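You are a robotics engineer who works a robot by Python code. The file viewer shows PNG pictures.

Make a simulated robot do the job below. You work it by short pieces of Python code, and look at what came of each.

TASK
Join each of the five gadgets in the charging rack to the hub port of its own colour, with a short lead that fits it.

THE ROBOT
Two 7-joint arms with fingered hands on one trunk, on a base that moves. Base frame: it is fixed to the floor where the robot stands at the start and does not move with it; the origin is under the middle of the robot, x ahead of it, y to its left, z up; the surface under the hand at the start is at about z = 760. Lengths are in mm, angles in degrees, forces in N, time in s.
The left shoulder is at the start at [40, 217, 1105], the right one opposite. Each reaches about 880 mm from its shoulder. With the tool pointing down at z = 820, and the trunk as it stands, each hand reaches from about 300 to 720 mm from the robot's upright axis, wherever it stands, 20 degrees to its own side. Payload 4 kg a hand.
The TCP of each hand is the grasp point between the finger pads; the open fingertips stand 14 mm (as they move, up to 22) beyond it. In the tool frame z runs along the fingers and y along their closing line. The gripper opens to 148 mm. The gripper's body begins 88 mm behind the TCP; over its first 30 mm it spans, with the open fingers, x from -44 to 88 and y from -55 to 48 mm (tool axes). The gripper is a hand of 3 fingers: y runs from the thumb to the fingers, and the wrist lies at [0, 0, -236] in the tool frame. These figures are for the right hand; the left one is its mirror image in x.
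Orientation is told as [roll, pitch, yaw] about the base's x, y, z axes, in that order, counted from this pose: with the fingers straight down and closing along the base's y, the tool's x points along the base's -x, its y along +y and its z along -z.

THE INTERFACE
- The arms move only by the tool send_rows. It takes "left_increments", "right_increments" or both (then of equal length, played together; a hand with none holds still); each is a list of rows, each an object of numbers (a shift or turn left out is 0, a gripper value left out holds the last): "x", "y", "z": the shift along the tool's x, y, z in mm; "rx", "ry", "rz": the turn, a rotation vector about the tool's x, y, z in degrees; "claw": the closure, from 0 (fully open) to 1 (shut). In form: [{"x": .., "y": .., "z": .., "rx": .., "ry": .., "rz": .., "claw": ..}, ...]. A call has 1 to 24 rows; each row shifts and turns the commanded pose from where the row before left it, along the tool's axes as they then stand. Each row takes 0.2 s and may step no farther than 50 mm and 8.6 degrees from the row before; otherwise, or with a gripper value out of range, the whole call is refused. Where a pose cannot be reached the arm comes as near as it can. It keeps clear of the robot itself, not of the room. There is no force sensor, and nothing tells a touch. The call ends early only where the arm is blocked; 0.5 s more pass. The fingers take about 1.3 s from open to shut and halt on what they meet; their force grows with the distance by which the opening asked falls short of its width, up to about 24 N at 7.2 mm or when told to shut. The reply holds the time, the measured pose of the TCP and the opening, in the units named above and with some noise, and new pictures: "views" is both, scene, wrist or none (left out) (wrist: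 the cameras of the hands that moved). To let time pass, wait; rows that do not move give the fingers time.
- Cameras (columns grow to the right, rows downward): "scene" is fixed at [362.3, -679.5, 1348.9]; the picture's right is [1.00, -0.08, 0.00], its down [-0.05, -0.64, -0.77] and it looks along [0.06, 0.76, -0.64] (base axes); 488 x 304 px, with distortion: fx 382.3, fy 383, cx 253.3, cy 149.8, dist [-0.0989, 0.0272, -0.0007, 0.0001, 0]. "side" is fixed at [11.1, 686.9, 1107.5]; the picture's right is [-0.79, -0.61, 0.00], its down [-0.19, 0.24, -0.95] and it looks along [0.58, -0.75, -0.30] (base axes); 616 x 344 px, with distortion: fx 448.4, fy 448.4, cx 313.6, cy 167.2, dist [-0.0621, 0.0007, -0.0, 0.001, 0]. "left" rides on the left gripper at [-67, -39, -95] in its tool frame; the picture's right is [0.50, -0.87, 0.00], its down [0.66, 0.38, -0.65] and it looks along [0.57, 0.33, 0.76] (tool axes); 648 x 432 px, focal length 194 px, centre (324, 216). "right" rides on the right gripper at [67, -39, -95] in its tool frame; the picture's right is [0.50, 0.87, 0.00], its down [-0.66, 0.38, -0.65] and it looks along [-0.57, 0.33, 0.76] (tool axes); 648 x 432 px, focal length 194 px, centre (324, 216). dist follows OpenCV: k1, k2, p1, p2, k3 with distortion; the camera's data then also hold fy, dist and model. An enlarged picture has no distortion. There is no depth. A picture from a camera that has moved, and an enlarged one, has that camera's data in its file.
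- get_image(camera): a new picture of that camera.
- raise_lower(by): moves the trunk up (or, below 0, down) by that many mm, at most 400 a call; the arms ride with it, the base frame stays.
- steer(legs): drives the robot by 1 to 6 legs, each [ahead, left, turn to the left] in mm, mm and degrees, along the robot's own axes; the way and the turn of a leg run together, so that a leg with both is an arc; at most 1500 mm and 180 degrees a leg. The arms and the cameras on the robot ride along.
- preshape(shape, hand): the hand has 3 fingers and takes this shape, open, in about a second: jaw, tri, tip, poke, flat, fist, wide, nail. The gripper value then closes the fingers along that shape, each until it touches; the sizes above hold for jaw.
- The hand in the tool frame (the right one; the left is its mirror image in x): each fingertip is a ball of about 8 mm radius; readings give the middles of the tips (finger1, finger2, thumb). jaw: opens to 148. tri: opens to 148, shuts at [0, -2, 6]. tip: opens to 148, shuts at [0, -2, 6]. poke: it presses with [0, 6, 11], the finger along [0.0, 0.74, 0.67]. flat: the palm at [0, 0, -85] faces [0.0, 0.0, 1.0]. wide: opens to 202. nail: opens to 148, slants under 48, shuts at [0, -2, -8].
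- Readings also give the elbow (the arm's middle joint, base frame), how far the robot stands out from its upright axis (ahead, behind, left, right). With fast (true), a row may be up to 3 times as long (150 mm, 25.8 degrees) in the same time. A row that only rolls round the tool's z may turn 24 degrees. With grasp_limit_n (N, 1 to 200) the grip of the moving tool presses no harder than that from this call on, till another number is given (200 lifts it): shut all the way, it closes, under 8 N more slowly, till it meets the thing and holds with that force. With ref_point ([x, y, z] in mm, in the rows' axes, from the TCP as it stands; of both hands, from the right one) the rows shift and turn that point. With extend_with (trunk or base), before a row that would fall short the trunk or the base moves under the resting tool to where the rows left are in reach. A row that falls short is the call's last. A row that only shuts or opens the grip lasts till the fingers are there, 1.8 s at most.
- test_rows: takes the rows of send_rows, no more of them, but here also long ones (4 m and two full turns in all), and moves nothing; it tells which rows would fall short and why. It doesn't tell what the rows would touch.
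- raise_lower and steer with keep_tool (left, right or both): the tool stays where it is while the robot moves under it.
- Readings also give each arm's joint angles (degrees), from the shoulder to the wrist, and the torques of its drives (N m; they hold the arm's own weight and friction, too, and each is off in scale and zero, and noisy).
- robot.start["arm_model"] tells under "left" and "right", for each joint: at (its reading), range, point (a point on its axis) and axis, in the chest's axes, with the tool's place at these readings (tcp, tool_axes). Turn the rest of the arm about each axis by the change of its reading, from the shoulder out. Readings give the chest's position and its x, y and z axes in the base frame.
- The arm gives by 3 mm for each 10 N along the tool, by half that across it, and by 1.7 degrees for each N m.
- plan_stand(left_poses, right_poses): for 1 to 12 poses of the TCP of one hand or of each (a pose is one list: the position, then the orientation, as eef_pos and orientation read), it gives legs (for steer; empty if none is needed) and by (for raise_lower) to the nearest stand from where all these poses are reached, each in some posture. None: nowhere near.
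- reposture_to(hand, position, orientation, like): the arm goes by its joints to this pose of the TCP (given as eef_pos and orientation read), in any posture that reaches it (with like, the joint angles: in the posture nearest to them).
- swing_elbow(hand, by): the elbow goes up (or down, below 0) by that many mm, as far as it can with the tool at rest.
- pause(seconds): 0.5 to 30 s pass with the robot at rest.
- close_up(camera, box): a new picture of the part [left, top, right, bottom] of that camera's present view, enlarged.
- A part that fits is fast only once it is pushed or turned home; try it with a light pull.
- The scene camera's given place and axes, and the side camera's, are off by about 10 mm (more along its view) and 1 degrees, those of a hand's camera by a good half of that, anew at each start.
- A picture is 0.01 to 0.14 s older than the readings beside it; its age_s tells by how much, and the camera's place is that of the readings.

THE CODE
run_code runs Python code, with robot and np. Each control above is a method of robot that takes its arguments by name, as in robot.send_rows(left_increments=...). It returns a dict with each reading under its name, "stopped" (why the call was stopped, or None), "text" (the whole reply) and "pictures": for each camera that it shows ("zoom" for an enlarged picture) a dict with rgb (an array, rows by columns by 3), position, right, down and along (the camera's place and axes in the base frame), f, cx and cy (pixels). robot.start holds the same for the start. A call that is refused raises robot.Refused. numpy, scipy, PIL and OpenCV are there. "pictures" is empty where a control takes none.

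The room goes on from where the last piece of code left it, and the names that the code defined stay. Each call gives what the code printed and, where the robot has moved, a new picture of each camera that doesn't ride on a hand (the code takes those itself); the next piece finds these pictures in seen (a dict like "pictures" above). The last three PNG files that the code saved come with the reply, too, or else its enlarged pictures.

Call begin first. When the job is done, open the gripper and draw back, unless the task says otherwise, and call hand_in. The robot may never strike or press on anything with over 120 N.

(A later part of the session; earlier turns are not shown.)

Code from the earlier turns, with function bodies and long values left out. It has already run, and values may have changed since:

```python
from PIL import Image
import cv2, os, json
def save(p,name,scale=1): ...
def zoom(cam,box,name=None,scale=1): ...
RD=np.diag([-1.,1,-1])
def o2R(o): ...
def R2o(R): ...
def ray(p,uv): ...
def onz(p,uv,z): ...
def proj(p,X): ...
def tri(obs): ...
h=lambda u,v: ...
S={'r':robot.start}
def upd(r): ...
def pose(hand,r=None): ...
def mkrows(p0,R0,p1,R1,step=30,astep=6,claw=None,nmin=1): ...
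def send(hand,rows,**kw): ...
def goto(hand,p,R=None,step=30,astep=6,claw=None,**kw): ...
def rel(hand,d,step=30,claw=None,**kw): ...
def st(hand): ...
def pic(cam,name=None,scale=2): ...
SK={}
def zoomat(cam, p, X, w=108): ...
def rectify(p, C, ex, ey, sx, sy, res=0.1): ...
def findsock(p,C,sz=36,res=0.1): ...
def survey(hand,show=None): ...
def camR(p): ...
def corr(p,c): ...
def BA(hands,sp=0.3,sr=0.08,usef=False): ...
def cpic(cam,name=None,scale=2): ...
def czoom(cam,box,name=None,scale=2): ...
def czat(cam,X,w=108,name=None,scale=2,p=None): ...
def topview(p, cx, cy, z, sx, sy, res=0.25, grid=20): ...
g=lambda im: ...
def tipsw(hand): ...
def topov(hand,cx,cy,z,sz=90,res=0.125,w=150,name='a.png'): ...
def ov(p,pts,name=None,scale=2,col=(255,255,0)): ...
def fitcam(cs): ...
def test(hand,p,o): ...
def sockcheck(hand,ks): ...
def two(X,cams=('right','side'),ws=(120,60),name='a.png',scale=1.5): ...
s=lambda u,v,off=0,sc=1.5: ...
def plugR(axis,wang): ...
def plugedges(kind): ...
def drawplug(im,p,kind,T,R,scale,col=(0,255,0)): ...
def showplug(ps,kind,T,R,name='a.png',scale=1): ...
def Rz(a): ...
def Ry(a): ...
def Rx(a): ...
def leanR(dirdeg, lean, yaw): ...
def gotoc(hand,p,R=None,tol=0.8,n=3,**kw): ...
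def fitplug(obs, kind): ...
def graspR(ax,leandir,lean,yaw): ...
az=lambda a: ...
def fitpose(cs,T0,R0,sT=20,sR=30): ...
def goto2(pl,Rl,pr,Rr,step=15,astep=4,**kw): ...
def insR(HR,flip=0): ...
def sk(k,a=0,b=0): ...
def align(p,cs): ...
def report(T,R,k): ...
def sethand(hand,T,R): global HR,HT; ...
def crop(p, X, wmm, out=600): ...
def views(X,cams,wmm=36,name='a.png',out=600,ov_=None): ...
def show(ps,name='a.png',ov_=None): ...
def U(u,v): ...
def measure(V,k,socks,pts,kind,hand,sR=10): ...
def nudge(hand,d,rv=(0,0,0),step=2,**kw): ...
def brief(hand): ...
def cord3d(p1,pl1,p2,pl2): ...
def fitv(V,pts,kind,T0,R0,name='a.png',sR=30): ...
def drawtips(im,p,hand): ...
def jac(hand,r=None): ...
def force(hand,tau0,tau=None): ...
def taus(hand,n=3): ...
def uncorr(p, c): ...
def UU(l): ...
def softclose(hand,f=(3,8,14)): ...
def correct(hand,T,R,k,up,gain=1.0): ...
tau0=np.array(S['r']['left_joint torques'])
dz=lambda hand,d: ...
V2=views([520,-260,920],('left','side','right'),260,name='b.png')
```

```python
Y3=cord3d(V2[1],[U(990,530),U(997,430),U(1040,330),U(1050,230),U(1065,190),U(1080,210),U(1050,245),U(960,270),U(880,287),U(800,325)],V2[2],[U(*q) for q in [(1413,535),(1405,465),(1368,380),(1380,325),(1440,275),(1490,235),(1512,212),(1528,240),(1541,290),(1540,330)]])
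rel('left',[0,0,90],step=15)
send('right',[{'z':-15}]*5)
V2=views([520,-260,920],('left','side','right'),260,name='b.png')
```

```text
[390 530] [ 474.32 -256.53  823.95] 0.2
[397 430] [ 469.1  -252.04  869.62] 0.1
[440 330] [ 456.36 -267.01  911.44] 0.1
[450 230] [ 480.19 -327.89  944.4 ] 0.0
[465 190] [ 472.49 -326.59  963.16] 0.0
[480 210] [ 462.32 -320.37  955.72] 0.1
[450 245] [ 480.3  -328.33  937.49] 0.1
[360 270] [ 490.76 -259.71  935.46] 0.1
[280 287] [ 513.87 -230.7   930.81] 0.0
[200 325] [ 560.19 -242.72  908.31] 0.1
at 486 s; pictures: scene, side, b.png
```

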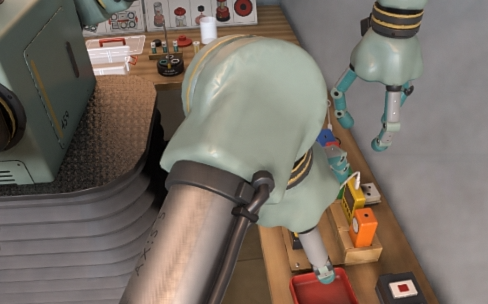

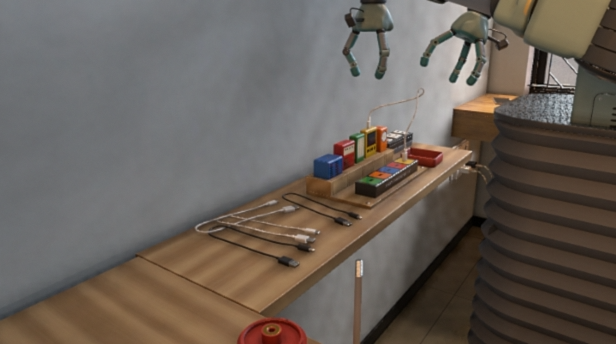

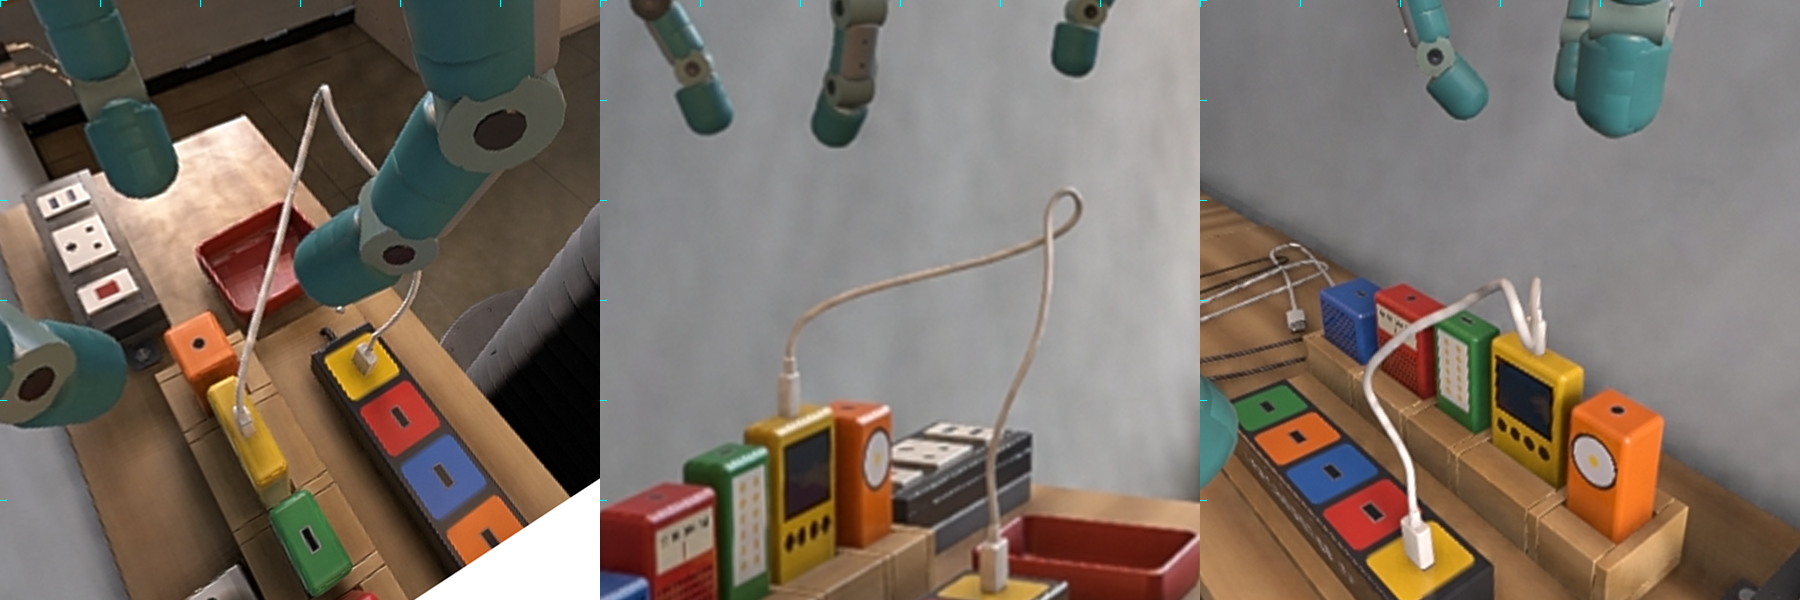

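```python
for h in ('left','right'):
    print(h,[ (j['range']) for j in robot.start['arm_model'][h]['joints']] if 'joints' in robot.start['arm_model'][h] else robot.start['arm_model'][h].keys(), S['r'][h+'_joint angles'])
goto('right',[430,-380,1060],Rz(10)@RD)
goto('left',[500,-100,1040])
test('left',np.array([424,228,900.]),Rz(-60)@RD)
```

```text
left dict_keys(['at', 'range', 'point', 'axis', 'slides', 'tcp', 'tool_axes']) [107.2, -9.6, -95.0, 46.0, -111.8, 117.9, 44.3]
right dict_keys(['at', 'range', 'point', 'axis', 'slides', 'tcp', 'tool_axes']) [84.9, 63.5, -59.5, 125.9, -116.3, 106.9, 109.6]
at 490 s; pictures: scene, side
```

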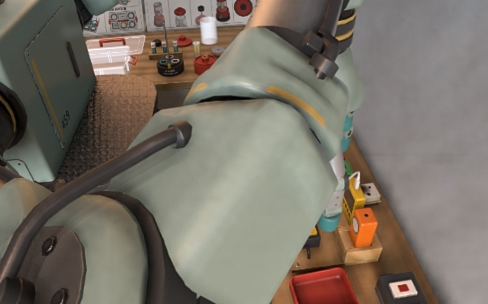

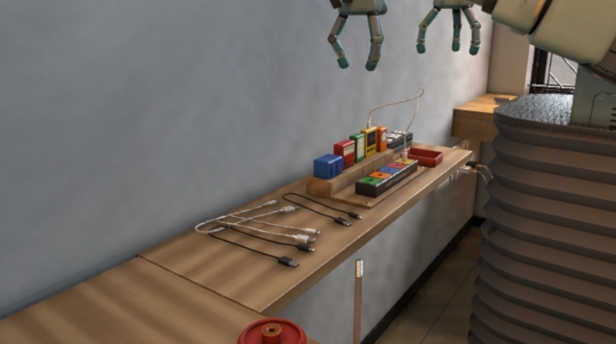

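```python
print(robot.start['arm_model']['left']['range'],robot.start['arm_model']['right']['range'])
print(test('left',np.array([424,228,900.]),Rz(-60)@RD)['text'])
print(test('left',np.array([424,228,900.]),Rz(0)@RD)['text'])
print(R2o(pose('left')[1]))
```

```text
[[-66.0, 170.0], [-23.0, 147.0], [-147.0, 147.0], [2.0, 144.0], [-164.0, 164.0], [-164.0, 164.0], [-172.0, 172.0]] [[-66.0, 170.0], [-23.0, 147.0], [-147.0, 147.0], [2.0, 144.0], [-164.0, 164.0], [-164.0, 164.0], [-172.0, 172.0]]
every row is in reach
left fingertips at the last pose, as now bent (base frame): [[456.0, 209.0, 896.0], [426.0, 262.0, 896.0], [397.0, 210.0, 895.0]]
every row is in reach
left fingertips at the last pose, as now bent (base frame): [[456.0, 244.0, 896.0], [396.0, 244.0, 896.0], [426.0, 193.0, 896.0]]
[  0.4   0.2 118.1]
at 490 s; pictures: scene, side
```

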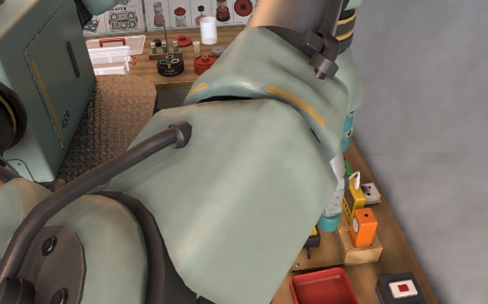

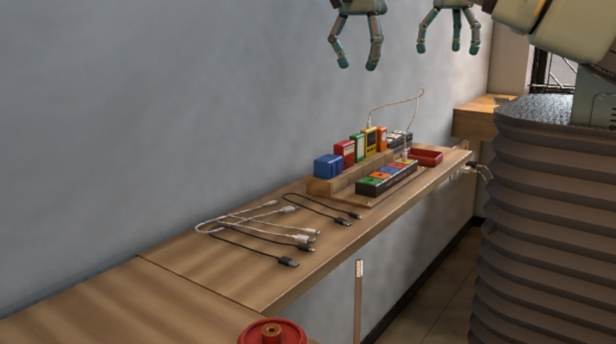

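```python
goto('left',[450,150,960],Rz(-20)@RD,step=30,astep=8)
upd(robot.preshape(shape='nail',hand='left'))
goto('left',[470,200,900],Rz(-60)@RD)
p=cpic('left')
im=topview(p,520,160,765,300,340,0.3,20); Image.fromarray(im).save('b.png')
send('left',[{'claw':0.81}],grasp_limit_n=5)
gotoc('left',np.array([424,227.5,800.]),Rz(-60)@RD)
topov('left',424,228,766)
print(pose('left')[0],tipsw('left'))
```

```text
[424.3 227.5 799.7] [[443.24 216.66 807.49]
 [424.16 249.52 808.25]
 [405.47 215.9  808.26]]
at 503 s; pictures: scene, side, b.png, a.png
```

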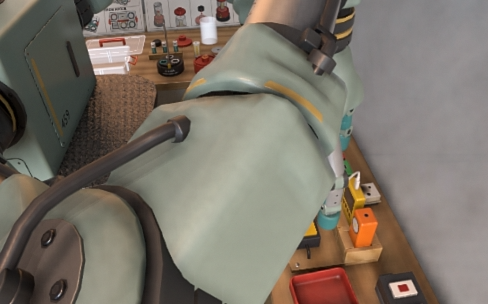

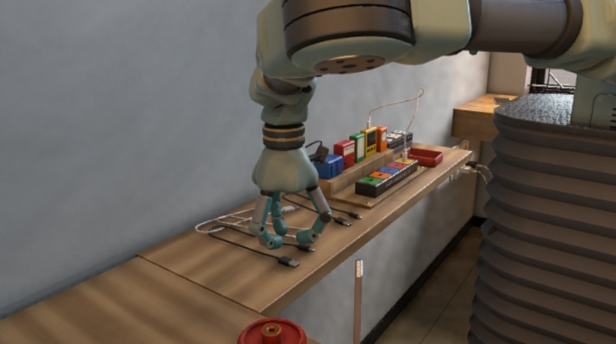

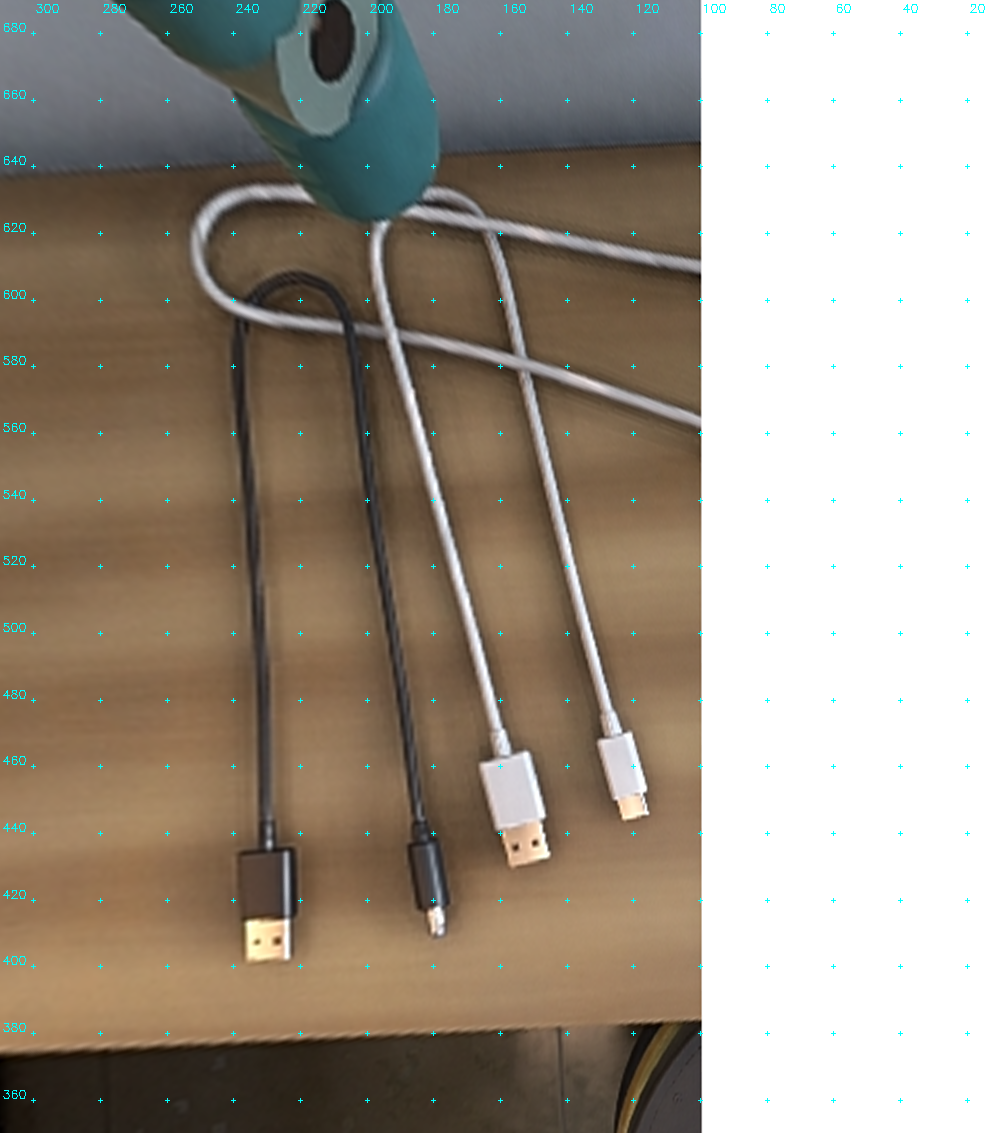

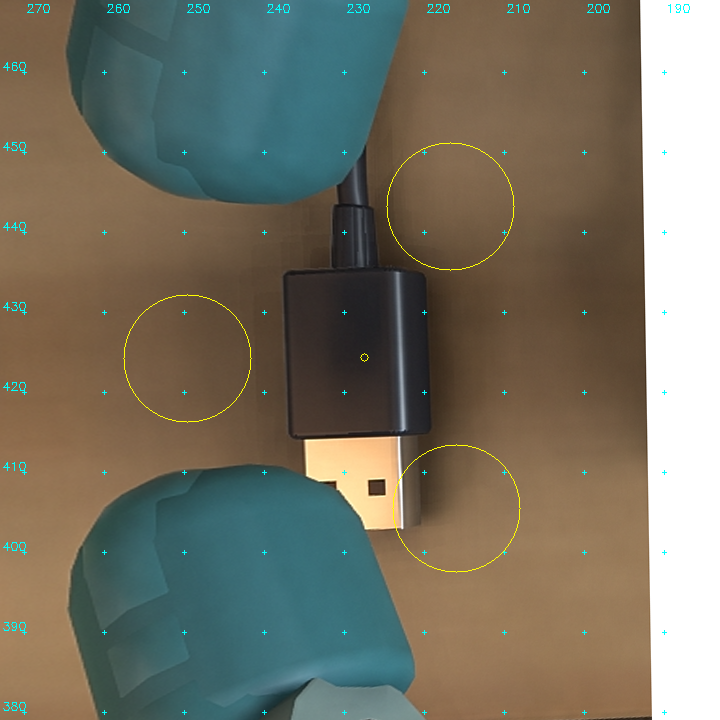

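```python
Rg=Rz(-58.5)@RD
gotoc('left',np.array([425,225.2,778.]),Rg,step=10)
tau0=np.array(S['r']['left_joint torques'])
goto('left',np.array([425,225.2,766.]),Rg,step=5); print(pose('left')[0],force('left',tau0))
goto('left',np.array([425,225.2,760.3]),Rg,step=2.5); print(pose('left')[0],force('left',tau0))
im1=topov('left',425,228,766,name=None)
send('left',[{'claw':1.0}],grasp_limit_n=5); upd(robot.pause(seconds=0.5)); print(S['r']['left_gripper_width'],S['r']['left_fingertips'])
im2=topov('left',425,228,766,name=None)
Image.fromarray(np.hstack([im1,im2])).save('a.png')
```

```text
[425.8 225.3 766.9] [ 0.6  -0.61 -1.71]
[424.5 224.1 761.1] [ 0.71 -0.49 -1.74]
19.1 [[-13.9, 7.7, -9.0], [15.2, 7.7, -7.9], [0.1, -16.7, -8.5]]
at 509 s; pictures: scene, side, a.png
```

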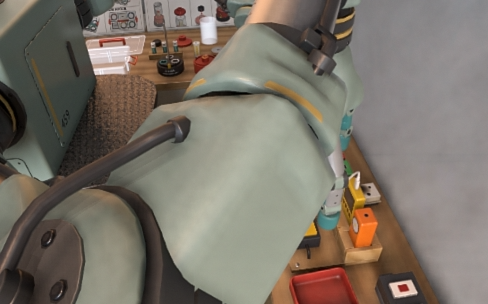

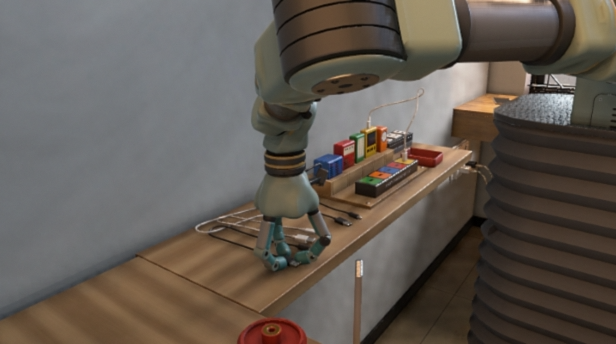

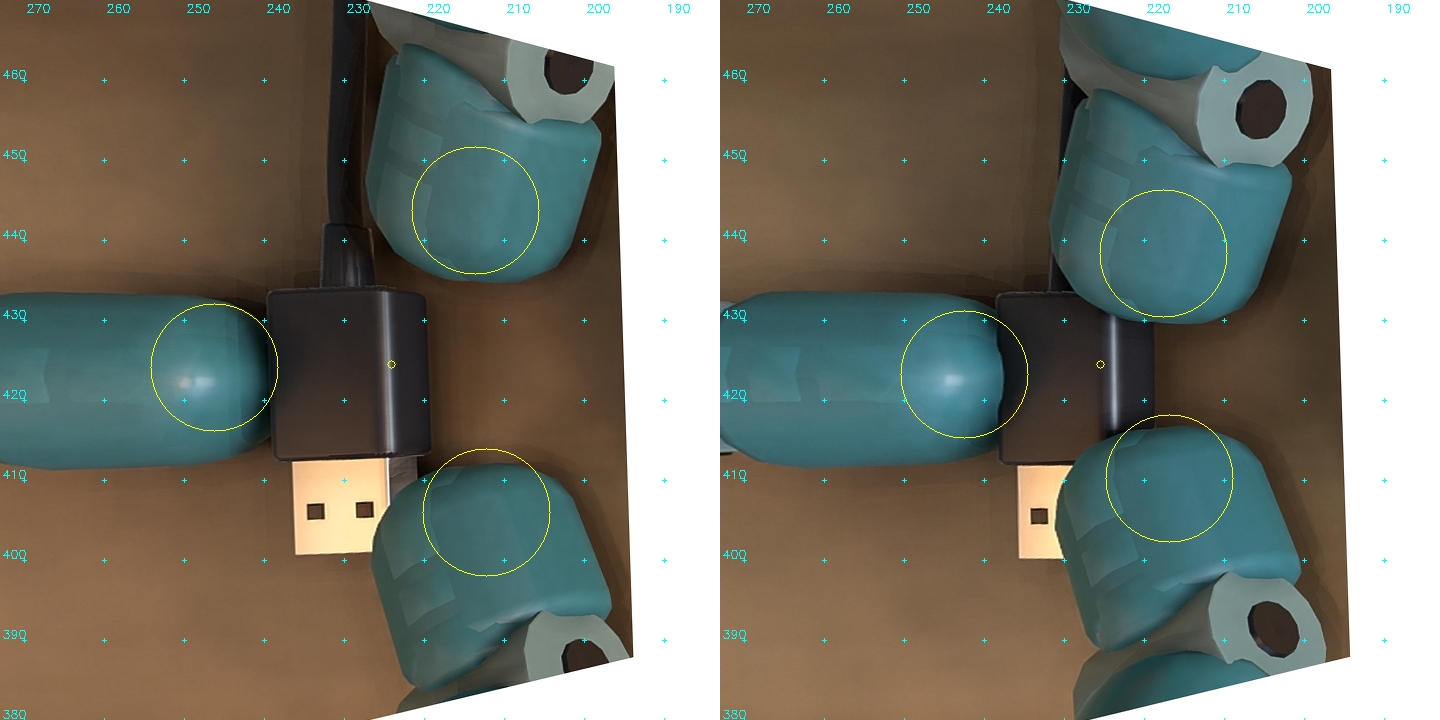

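```python
send('left',[{'z':-4},{'z':-4},{'z':-6},{'z':-6}]); print(S['r']['left_gripper_width'],S['r']['left_fingertips'])
send('left',[{'claw':1.0},{}],grasp_limit_n=8); print(S['r']['left_gripper_width'],S['r']['left_fingertips'])
V=views(pose('left')[0]+[0,0,5],('left','side'),70)
```

```text
19.1 [[-13.9, 7.7, -9.0], [15.2, 7.7, -7.9], [0.1, -16.7, -8.5]]
18.7 [[-13.7, 7.0, -9.4], [14.0, 8.1, -8.4], [0.1, -16.7, -8.5]]
at 510 s; pictures: scene, side, a.png
```

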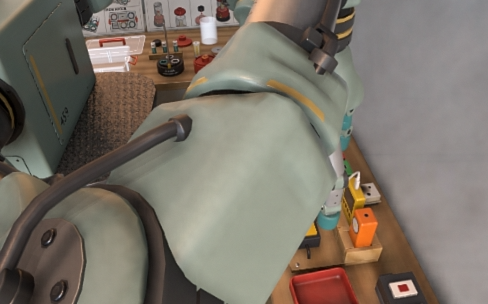

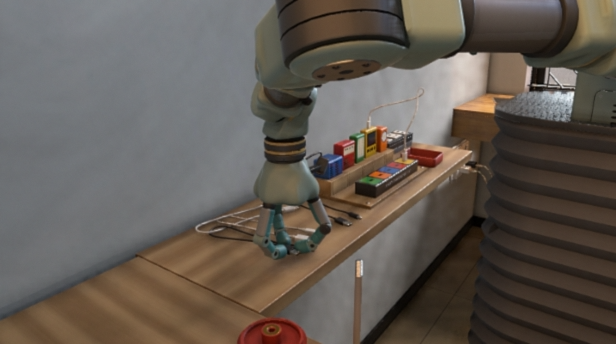

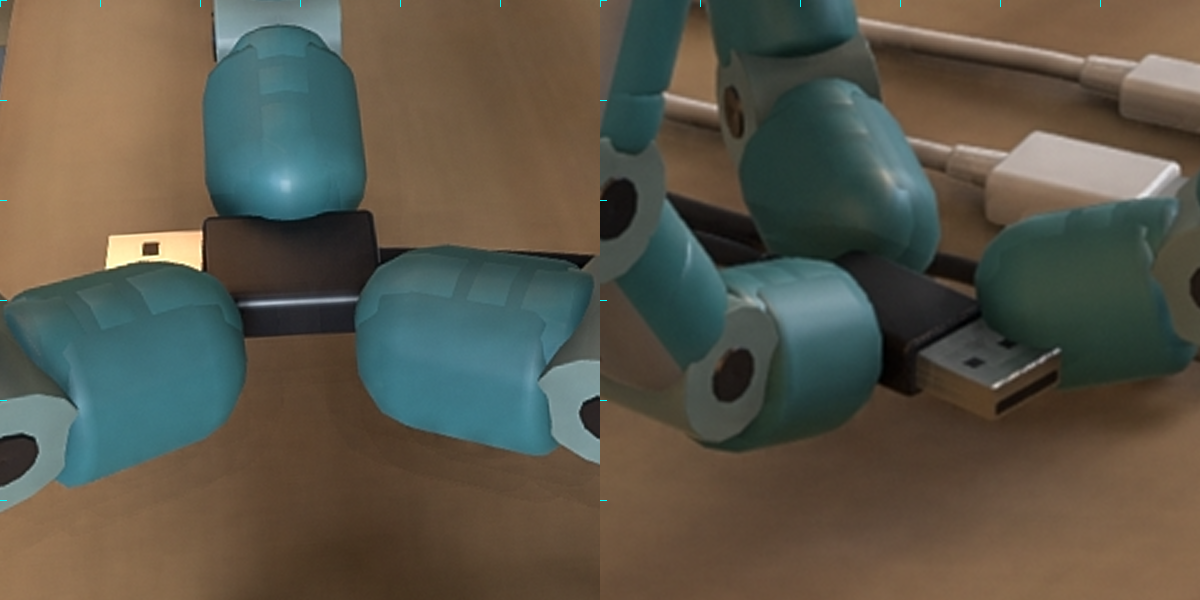

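```python
goto('left',[450,225,900],step=10)
p=cpic('side'); a=crop(czat('side',[500,200,830],220,p=p),[500,200,830],300)
goto('left',[440,215,1040],step=12)
p=cpic('side'); b=crop(czat('side',[500,200,880],300,p=p),[500,200,880],400)
show([a,b]); print(S['r']['left_gripper_width'])
```

```text
18.1
at 517 s; pictures: scene, side, a.png
```

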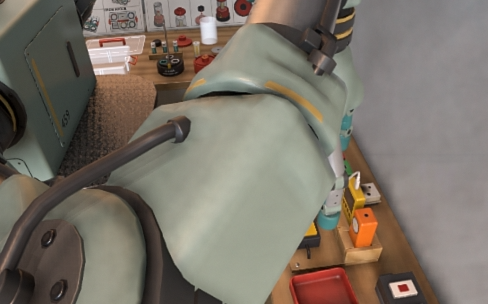

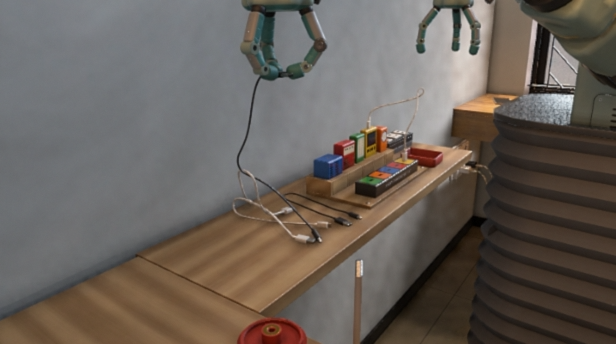

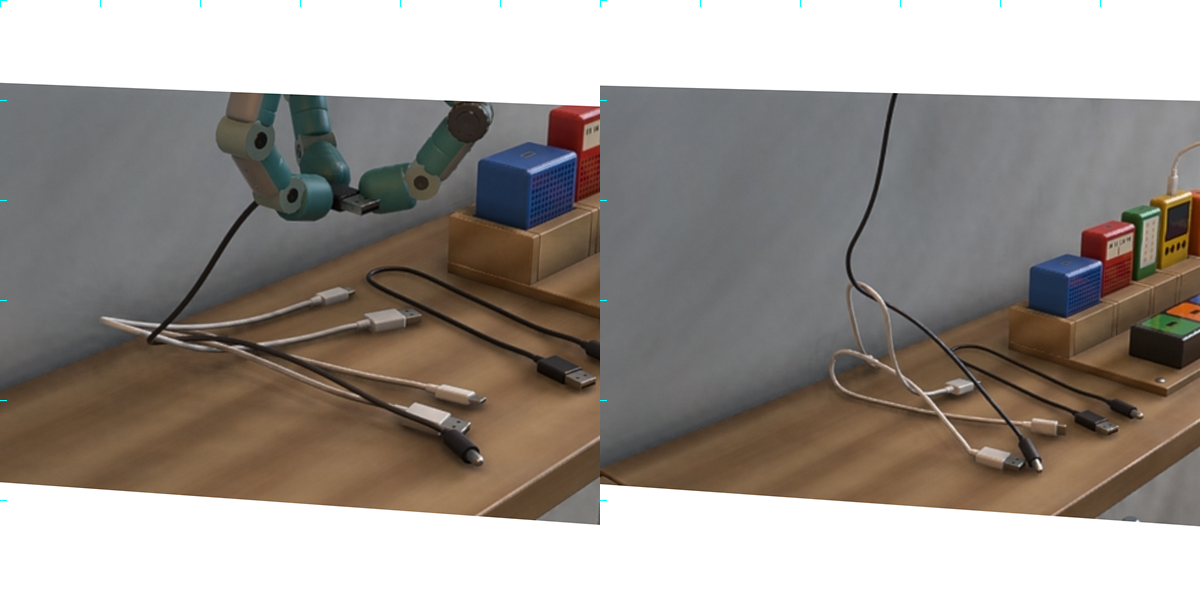

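```python
V=views([510,170,815],('left','side'),230,out=800)
```

```text
at 522 s; pictures: a.png
```

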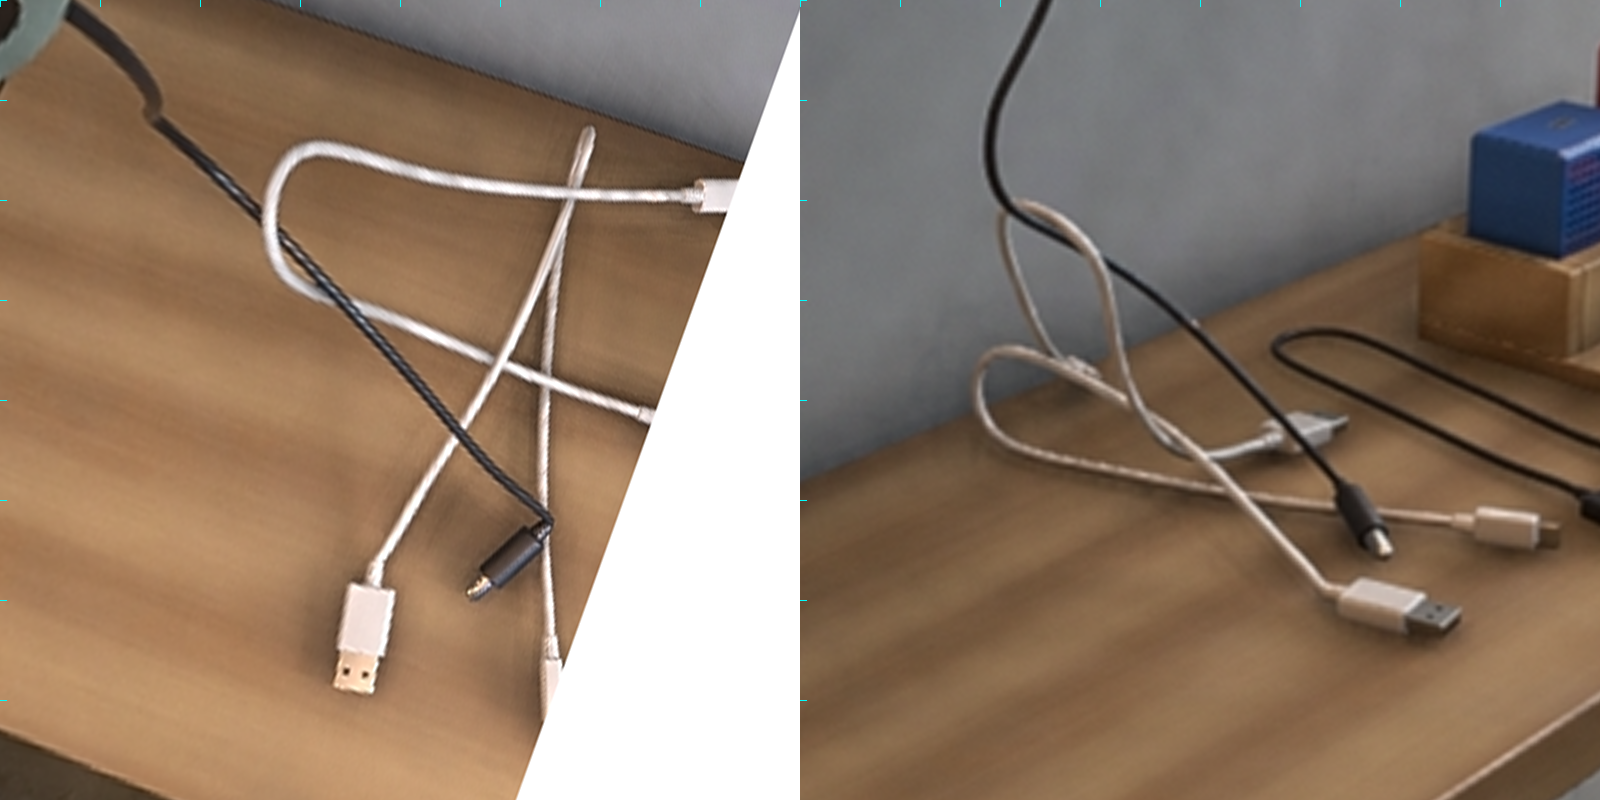

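```python
goto('left',[460,205,1100],step=6)
upd(robot.pause(seconds=1.5))
p=cpic('side'); a=crop(czat('side',[510,180,850],260,p=p),[510,180,850],300)
goto('left',[460,205,1150],step=6)
upd(robot.pause(seconds=1.5))
p=cpic('side'); b=crop(czat('side',[510,180,850],260,p=p),[510,180,850],300)
show([a,b]); print(S['r']['left_gripper_width'])
```

```text
18.0
at 534 s; pictures: scene, side, a.png
```

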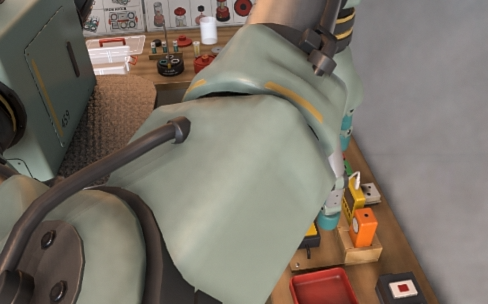

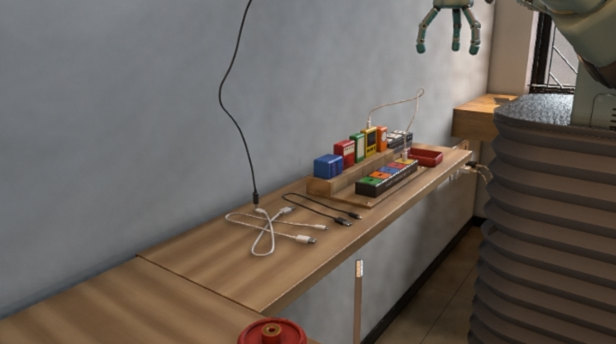

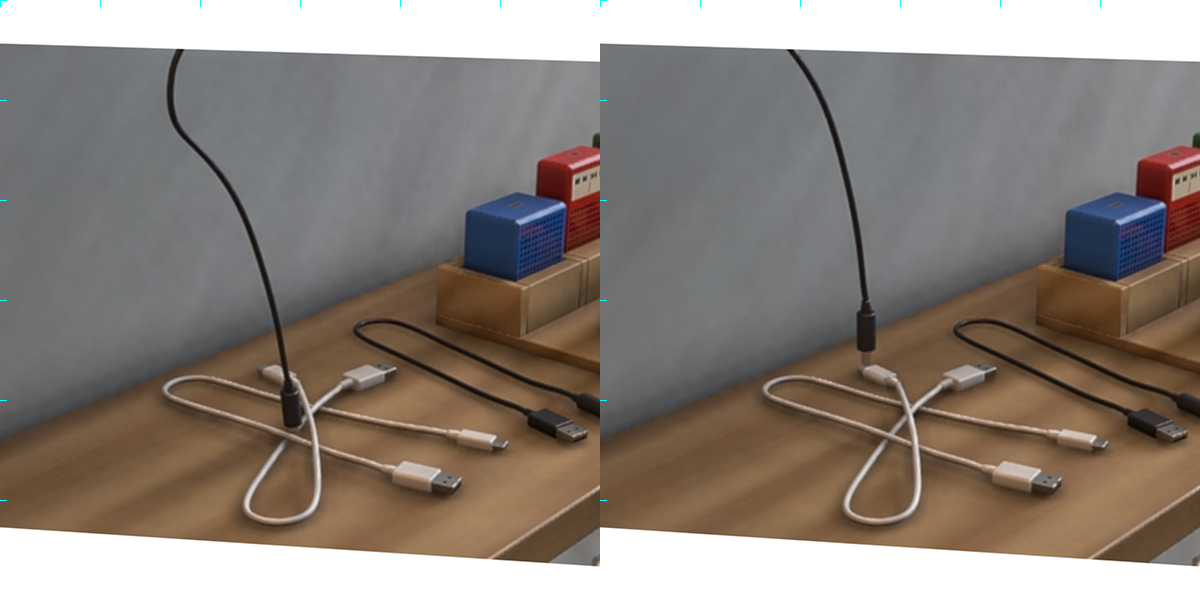

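```python
goto('left',[450,190,1240],step=10)
goto('left',[440,50,1240],step=10)
print(test('right',np.array([470,-110,1000.]),leanR(270,23,0))['text'])
goto('right',[450,-250,1050],leanR(270,10,10),claw=0.5)
goto('right',[470,-100,985],leanR(270,23,0),claw=0.6)
upd(robot.pause(seconds=1))
print(pose('left')[0],S['r']['left_elbow'],S['r']['right_joint angles'])
V=views([490,30,930],('side','right'),160)
```

```text
every row is in reach
right fingertips at the last pose, as now bent (base frame): [[412.0, -79.0, 1009.0], [528.0, -79.0, 1009.0], [470.0, -171.0, 970.0]]
[ 439.2   51.4 1239. ] [223.7, 210.3, 1385.1] [84.3, 14.7, -62.6, 98.2, -126.8, 114.7, 134.3]
at 546 s; pictures: scene, side, a.png
```

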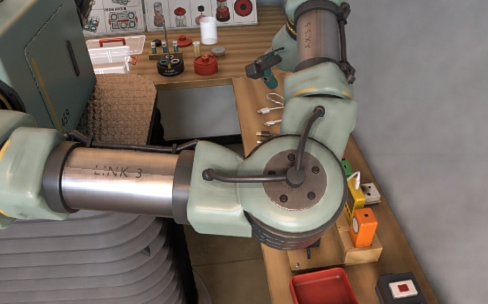

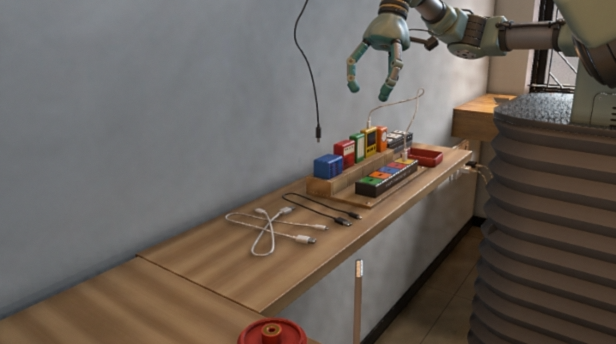

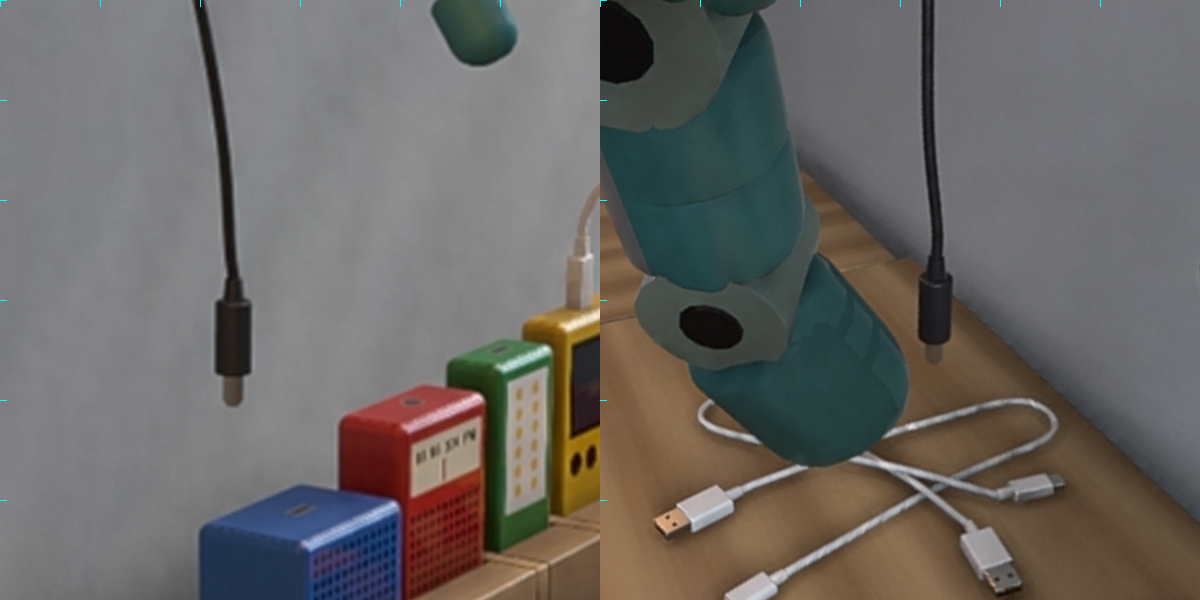

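```python
t,r1=tri([(V[0],U(233,405)),(V[1],U(934,362))]); e,r2=tri([(V[0],U(233,279)),(V[1],U(936,258))])
print(t,r1,e,r2,np.linalg.norm(e-t),(t-e)/np.linalg.norm(e-t))
C=cord3d(V[0],[(230,230),(222,130),(202,10)],V[1],[U(936,258),U(930,150),U(928,0)])
V2=views([500,30,1070],('side','right'),400,name='b.png')
```

```text
[505.08  39.74 900.68] [0.15 0.15] [504.96  39.6  935.33] [0.21 0.21] 34.64386744972795 [ 0.  0. -1.]
[230 230] [504.59  41.65 949.38] 0.2
[222 130] [504.54  44.62 976.24] 0.3
[202  10] [ 506.43   49.2  1005.65] 2.9
at 546 s; pictures: b.png
```

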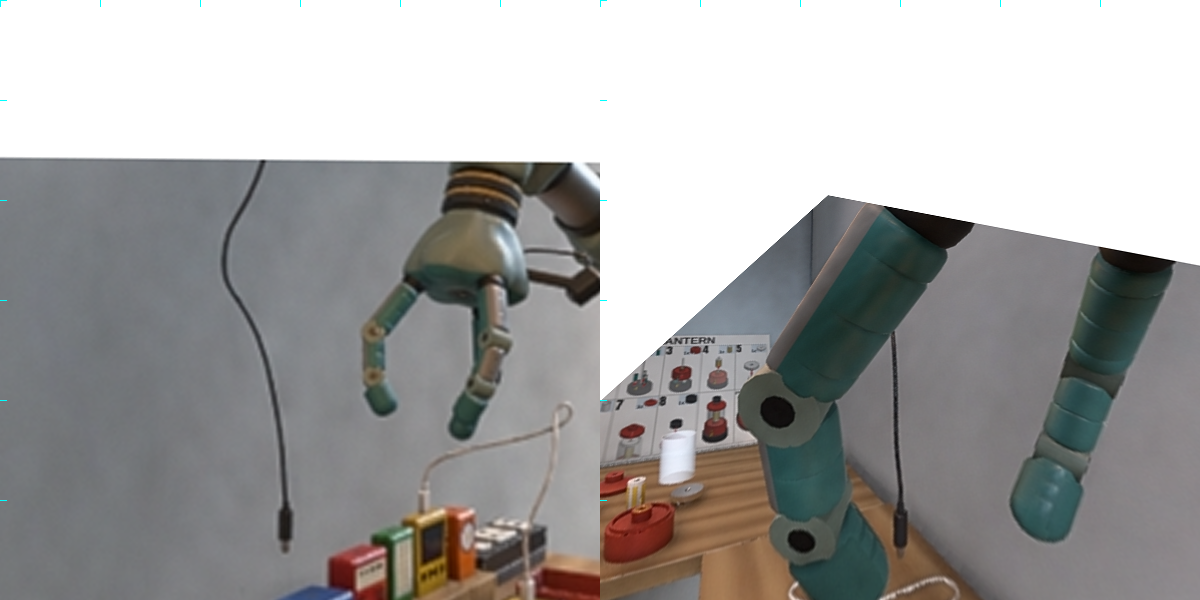

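```python
Rg=leanR(270,20,0); ball=t+np.array([0,0,20.]); pg=ball-6*Rg[:,2]
goto('right',pg+[0,-70,10],Rg,step=15,claw=0.62)
gotoc('right',pg,Rg,step=8)
send('right',[{'claw':0.72}]); upd(robot.pause(seconds=0.5))
print(pose('right')[0],pg,S['r']['right_joint angles'],S['r']['right_shape'])
def tipov(hand):
    def f(im,p):
        for q in tipsw(hand):
            u,v=proj(p,q); cv2.circle(im,(int(u),int(v)),int(8*p['f']/np.linalg.norm(q-p['position'])),(255,255,0),1)
        tp,tR=pose(hand); a,b,c=proj(p,np.array([tp+tR[:,2]*30,tp+tR[:,2]*6,tp-tR[:,2]*20])); cv2.line(im,tuple(int(x) for x in a),tuple(int(x) for x in c),(0,255,0),1); cv2.circle(im,tuple(int(x) for x in b),4,(0,255,0),1)
    return f
V=views(ball,('side','right'),80,ov_=tipov('right'))
```

```text
[505.5  37.8 925. ] [505.08  37.69 926.32] [82.8, -7.8, -69.0, 69.3, -133.7, 107.4, 129.9] tip
at 554 s; pictures: scene, side, a.png
```

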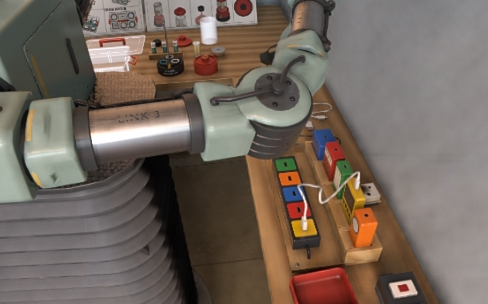

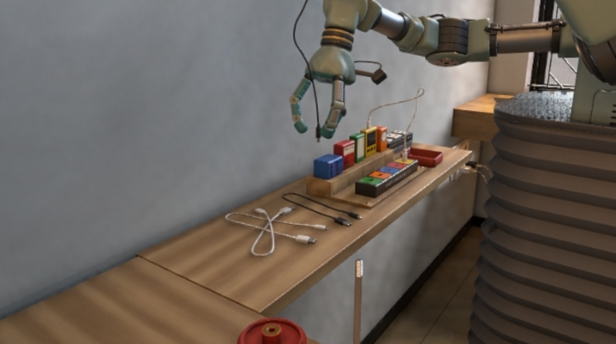

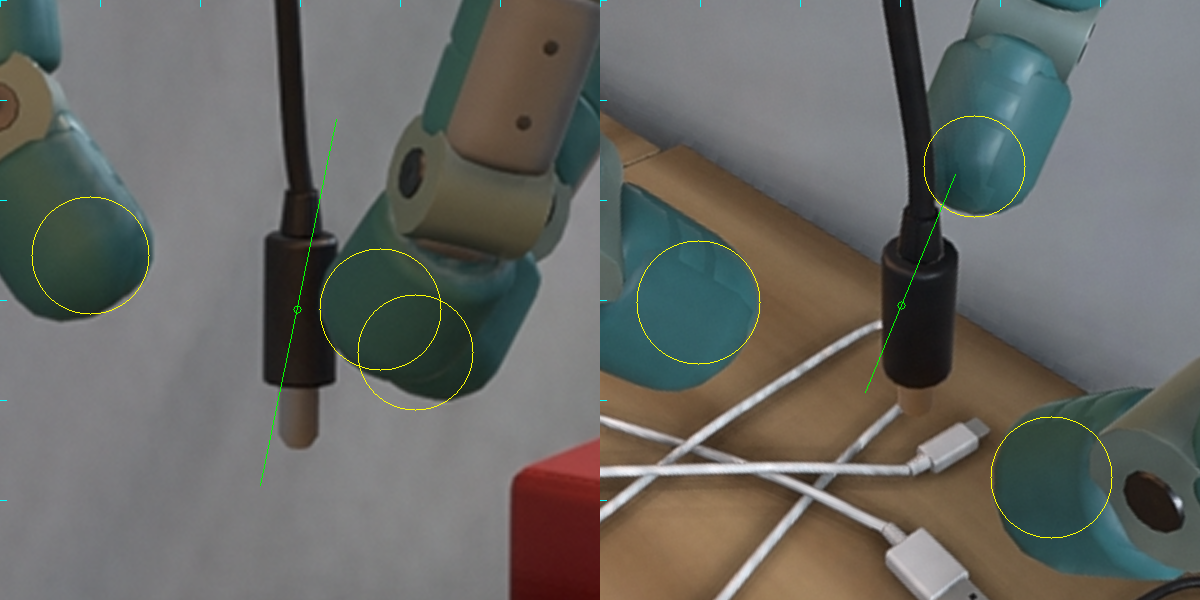

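```python
rel('right',[0.5,-1.5,1.2])
softclose('right',(3,8,14))
V=views(ball,('side','right'),60,ov_=tipov('right'))
```

```text
3.4 [[9.7, 6.8, 5.4], [-10.3, 6.2, 6.0], [0.6, -9.5, 6.1]]
4.5 [[10.6, 5.0, 6.2], [-10.0, 5.6, 6.0], [-0.1, -7.9, 6.7]]
4.4 [[9.2, 4.8, 5.5], [-9.8, 4.4, 6.6], [-0.2, -7.7, 4.9]]
at 559 s; pictures: scene, side, a.png
```

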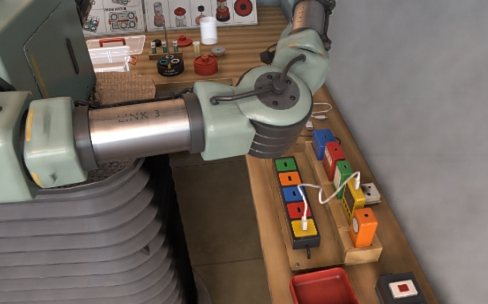

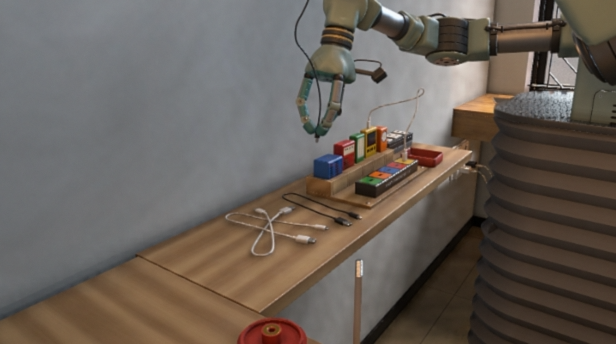

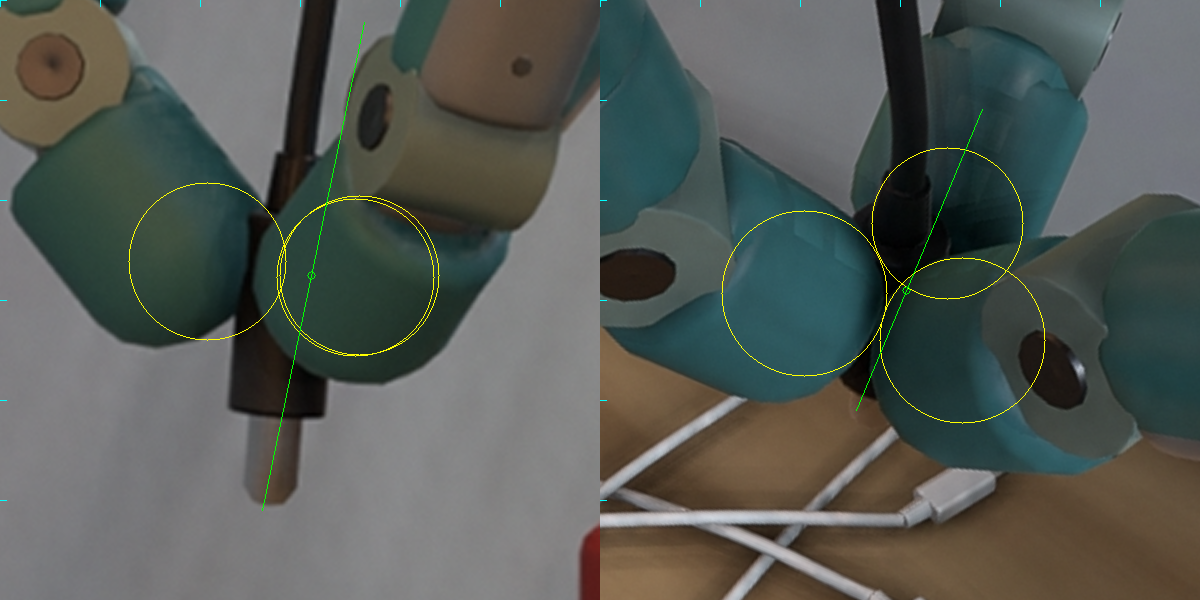

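```python
print(S['r']['left_joint angles'])
print(test('left',np.array([430,130,1050.]),Rz(-115)@RD)['text'])
print(test('left',np.array([430,110,980.]),Rz(-115)@RD)['text'])
print(test('right',np.array([520,-46,1190.]),Rz(30)@RD)['text'])
```

```text
[149.7, 28.0, -120.7, 78.3, -88.9, 130.7, -153.7]
left hand would fall short: row 2, 3 (row 2: joint 7 at its end (1 is at the shoulder); short by 12.0 mm and 4.0 degrees; another posture of the arm reaches the last pose; with extend_with the robot looks for a place from which the rows are in reach)
left fingertips at the last pose, as now bent (base frame): [[432.0, 112.0, 1059.0], [444.0, 139.0, 1059.0], [415.0, 136.0, 1060.0]]
left hand would fall short: row 3 (row 3: joint 7 at its end (1 is at the shoulder); short by 33.0 mm and 7.0 degrees; another posture of the arm reaches the last pose; with extend_with the robot looks for a place from which the rows are in reach)
left fingertips at the last pose, as now bent (base frame): [[432.0, 92.0, 989.0], [444.0, 119.0, 989.0], [415.0, 116.0, 990.0]]
right hand would fall short: row 3 (row 3: the arm would meet the robot's body; short by 40.0 mm and 5.0 degrees; the last pose is in reach with the trunk moved by 150.0 mm; with extend_with the robot looks for a place from which the rows are in reach)
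right fingertips at the last pose, as now bent (base frame): [[509.0, -47.0, 1183.0], [526.0, -38.0, 1183.0], [524.0, -54.0, 1184.0]]
at 559 s; pictures: scene, side
```

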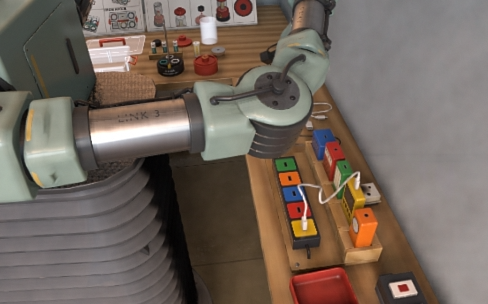

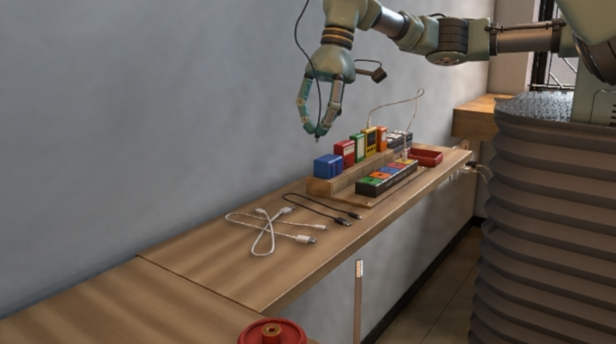

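```python
print(test('right',np.array([520,-50,1120.]),Rz(20)@RD)['text'])
print(test('left',np.array([400,70,960.]),Rz(-70)@RD)['text'])
goto2([410,110,1170],Rz(-60)@RD,[520,-50,990],leanR(270,8,10),step=12)
print(S['r']['right_gripper_width'],S['r']['left_gripper_width'])
V=views([480,20,1030],('side','scene'),420)
```

```text
every row is in reach
right fingertips at the last pose, as now bent (base frame): [[510.0, -49.0, 1113.0], [527.0, -42.0, 1113.0], [522.0, -58.0, 1114.0]]
every row is in reach
left fingertips at the last pose, as now bent (base frame): [[413.0, 58.0, 969.0], [403.0, 85.0, 969.0], [385.0, 63.0, 970.0]]
4.5 17.7
at 562 s; pictures: scene, side, a.png
```

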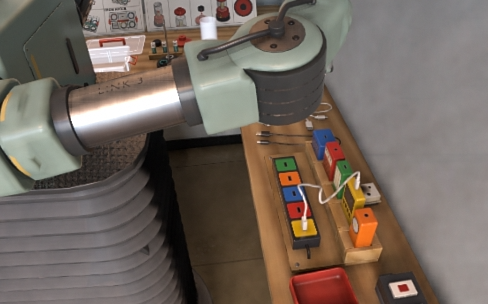

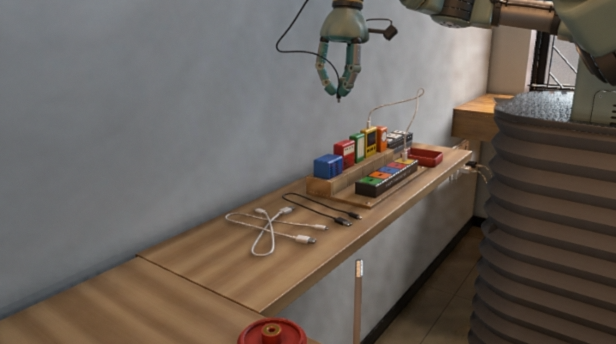

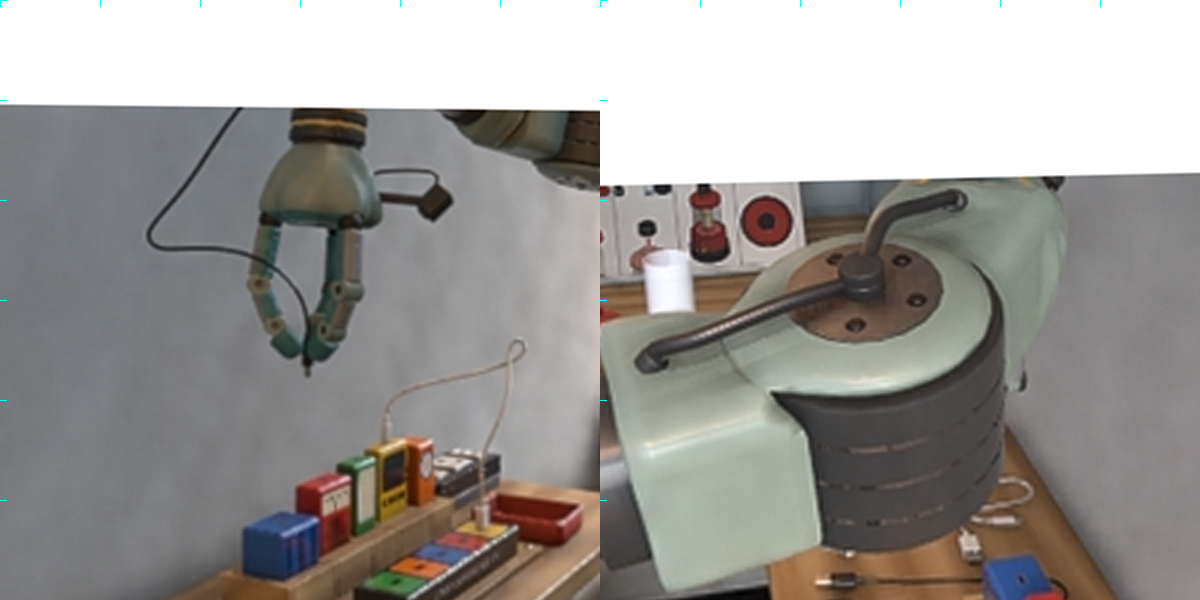

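```python
goto2([400,120,1040],Rz(-66)@RD,[520,-55,1070],Rz(15)@RD,step=12)
a=crop(cpic('side'),[480,20,1000],420)
goto2([400,90,950],Rz(-70)@RD,[520,-50,1120],Rz(20)@RD,step=12)
print(S['r']['right_gripper_width'],S['r']['left_gripper_width'])
b=crop(cpic('side'),[480,20,1000],420); show([a,b]); save(pic('right'),'b.png',1); save(pic('left'),'c.png',1)
```

```text
4.4 17.7
at 568 s; pictures: scene, side, a.png, b.png, c.png
```

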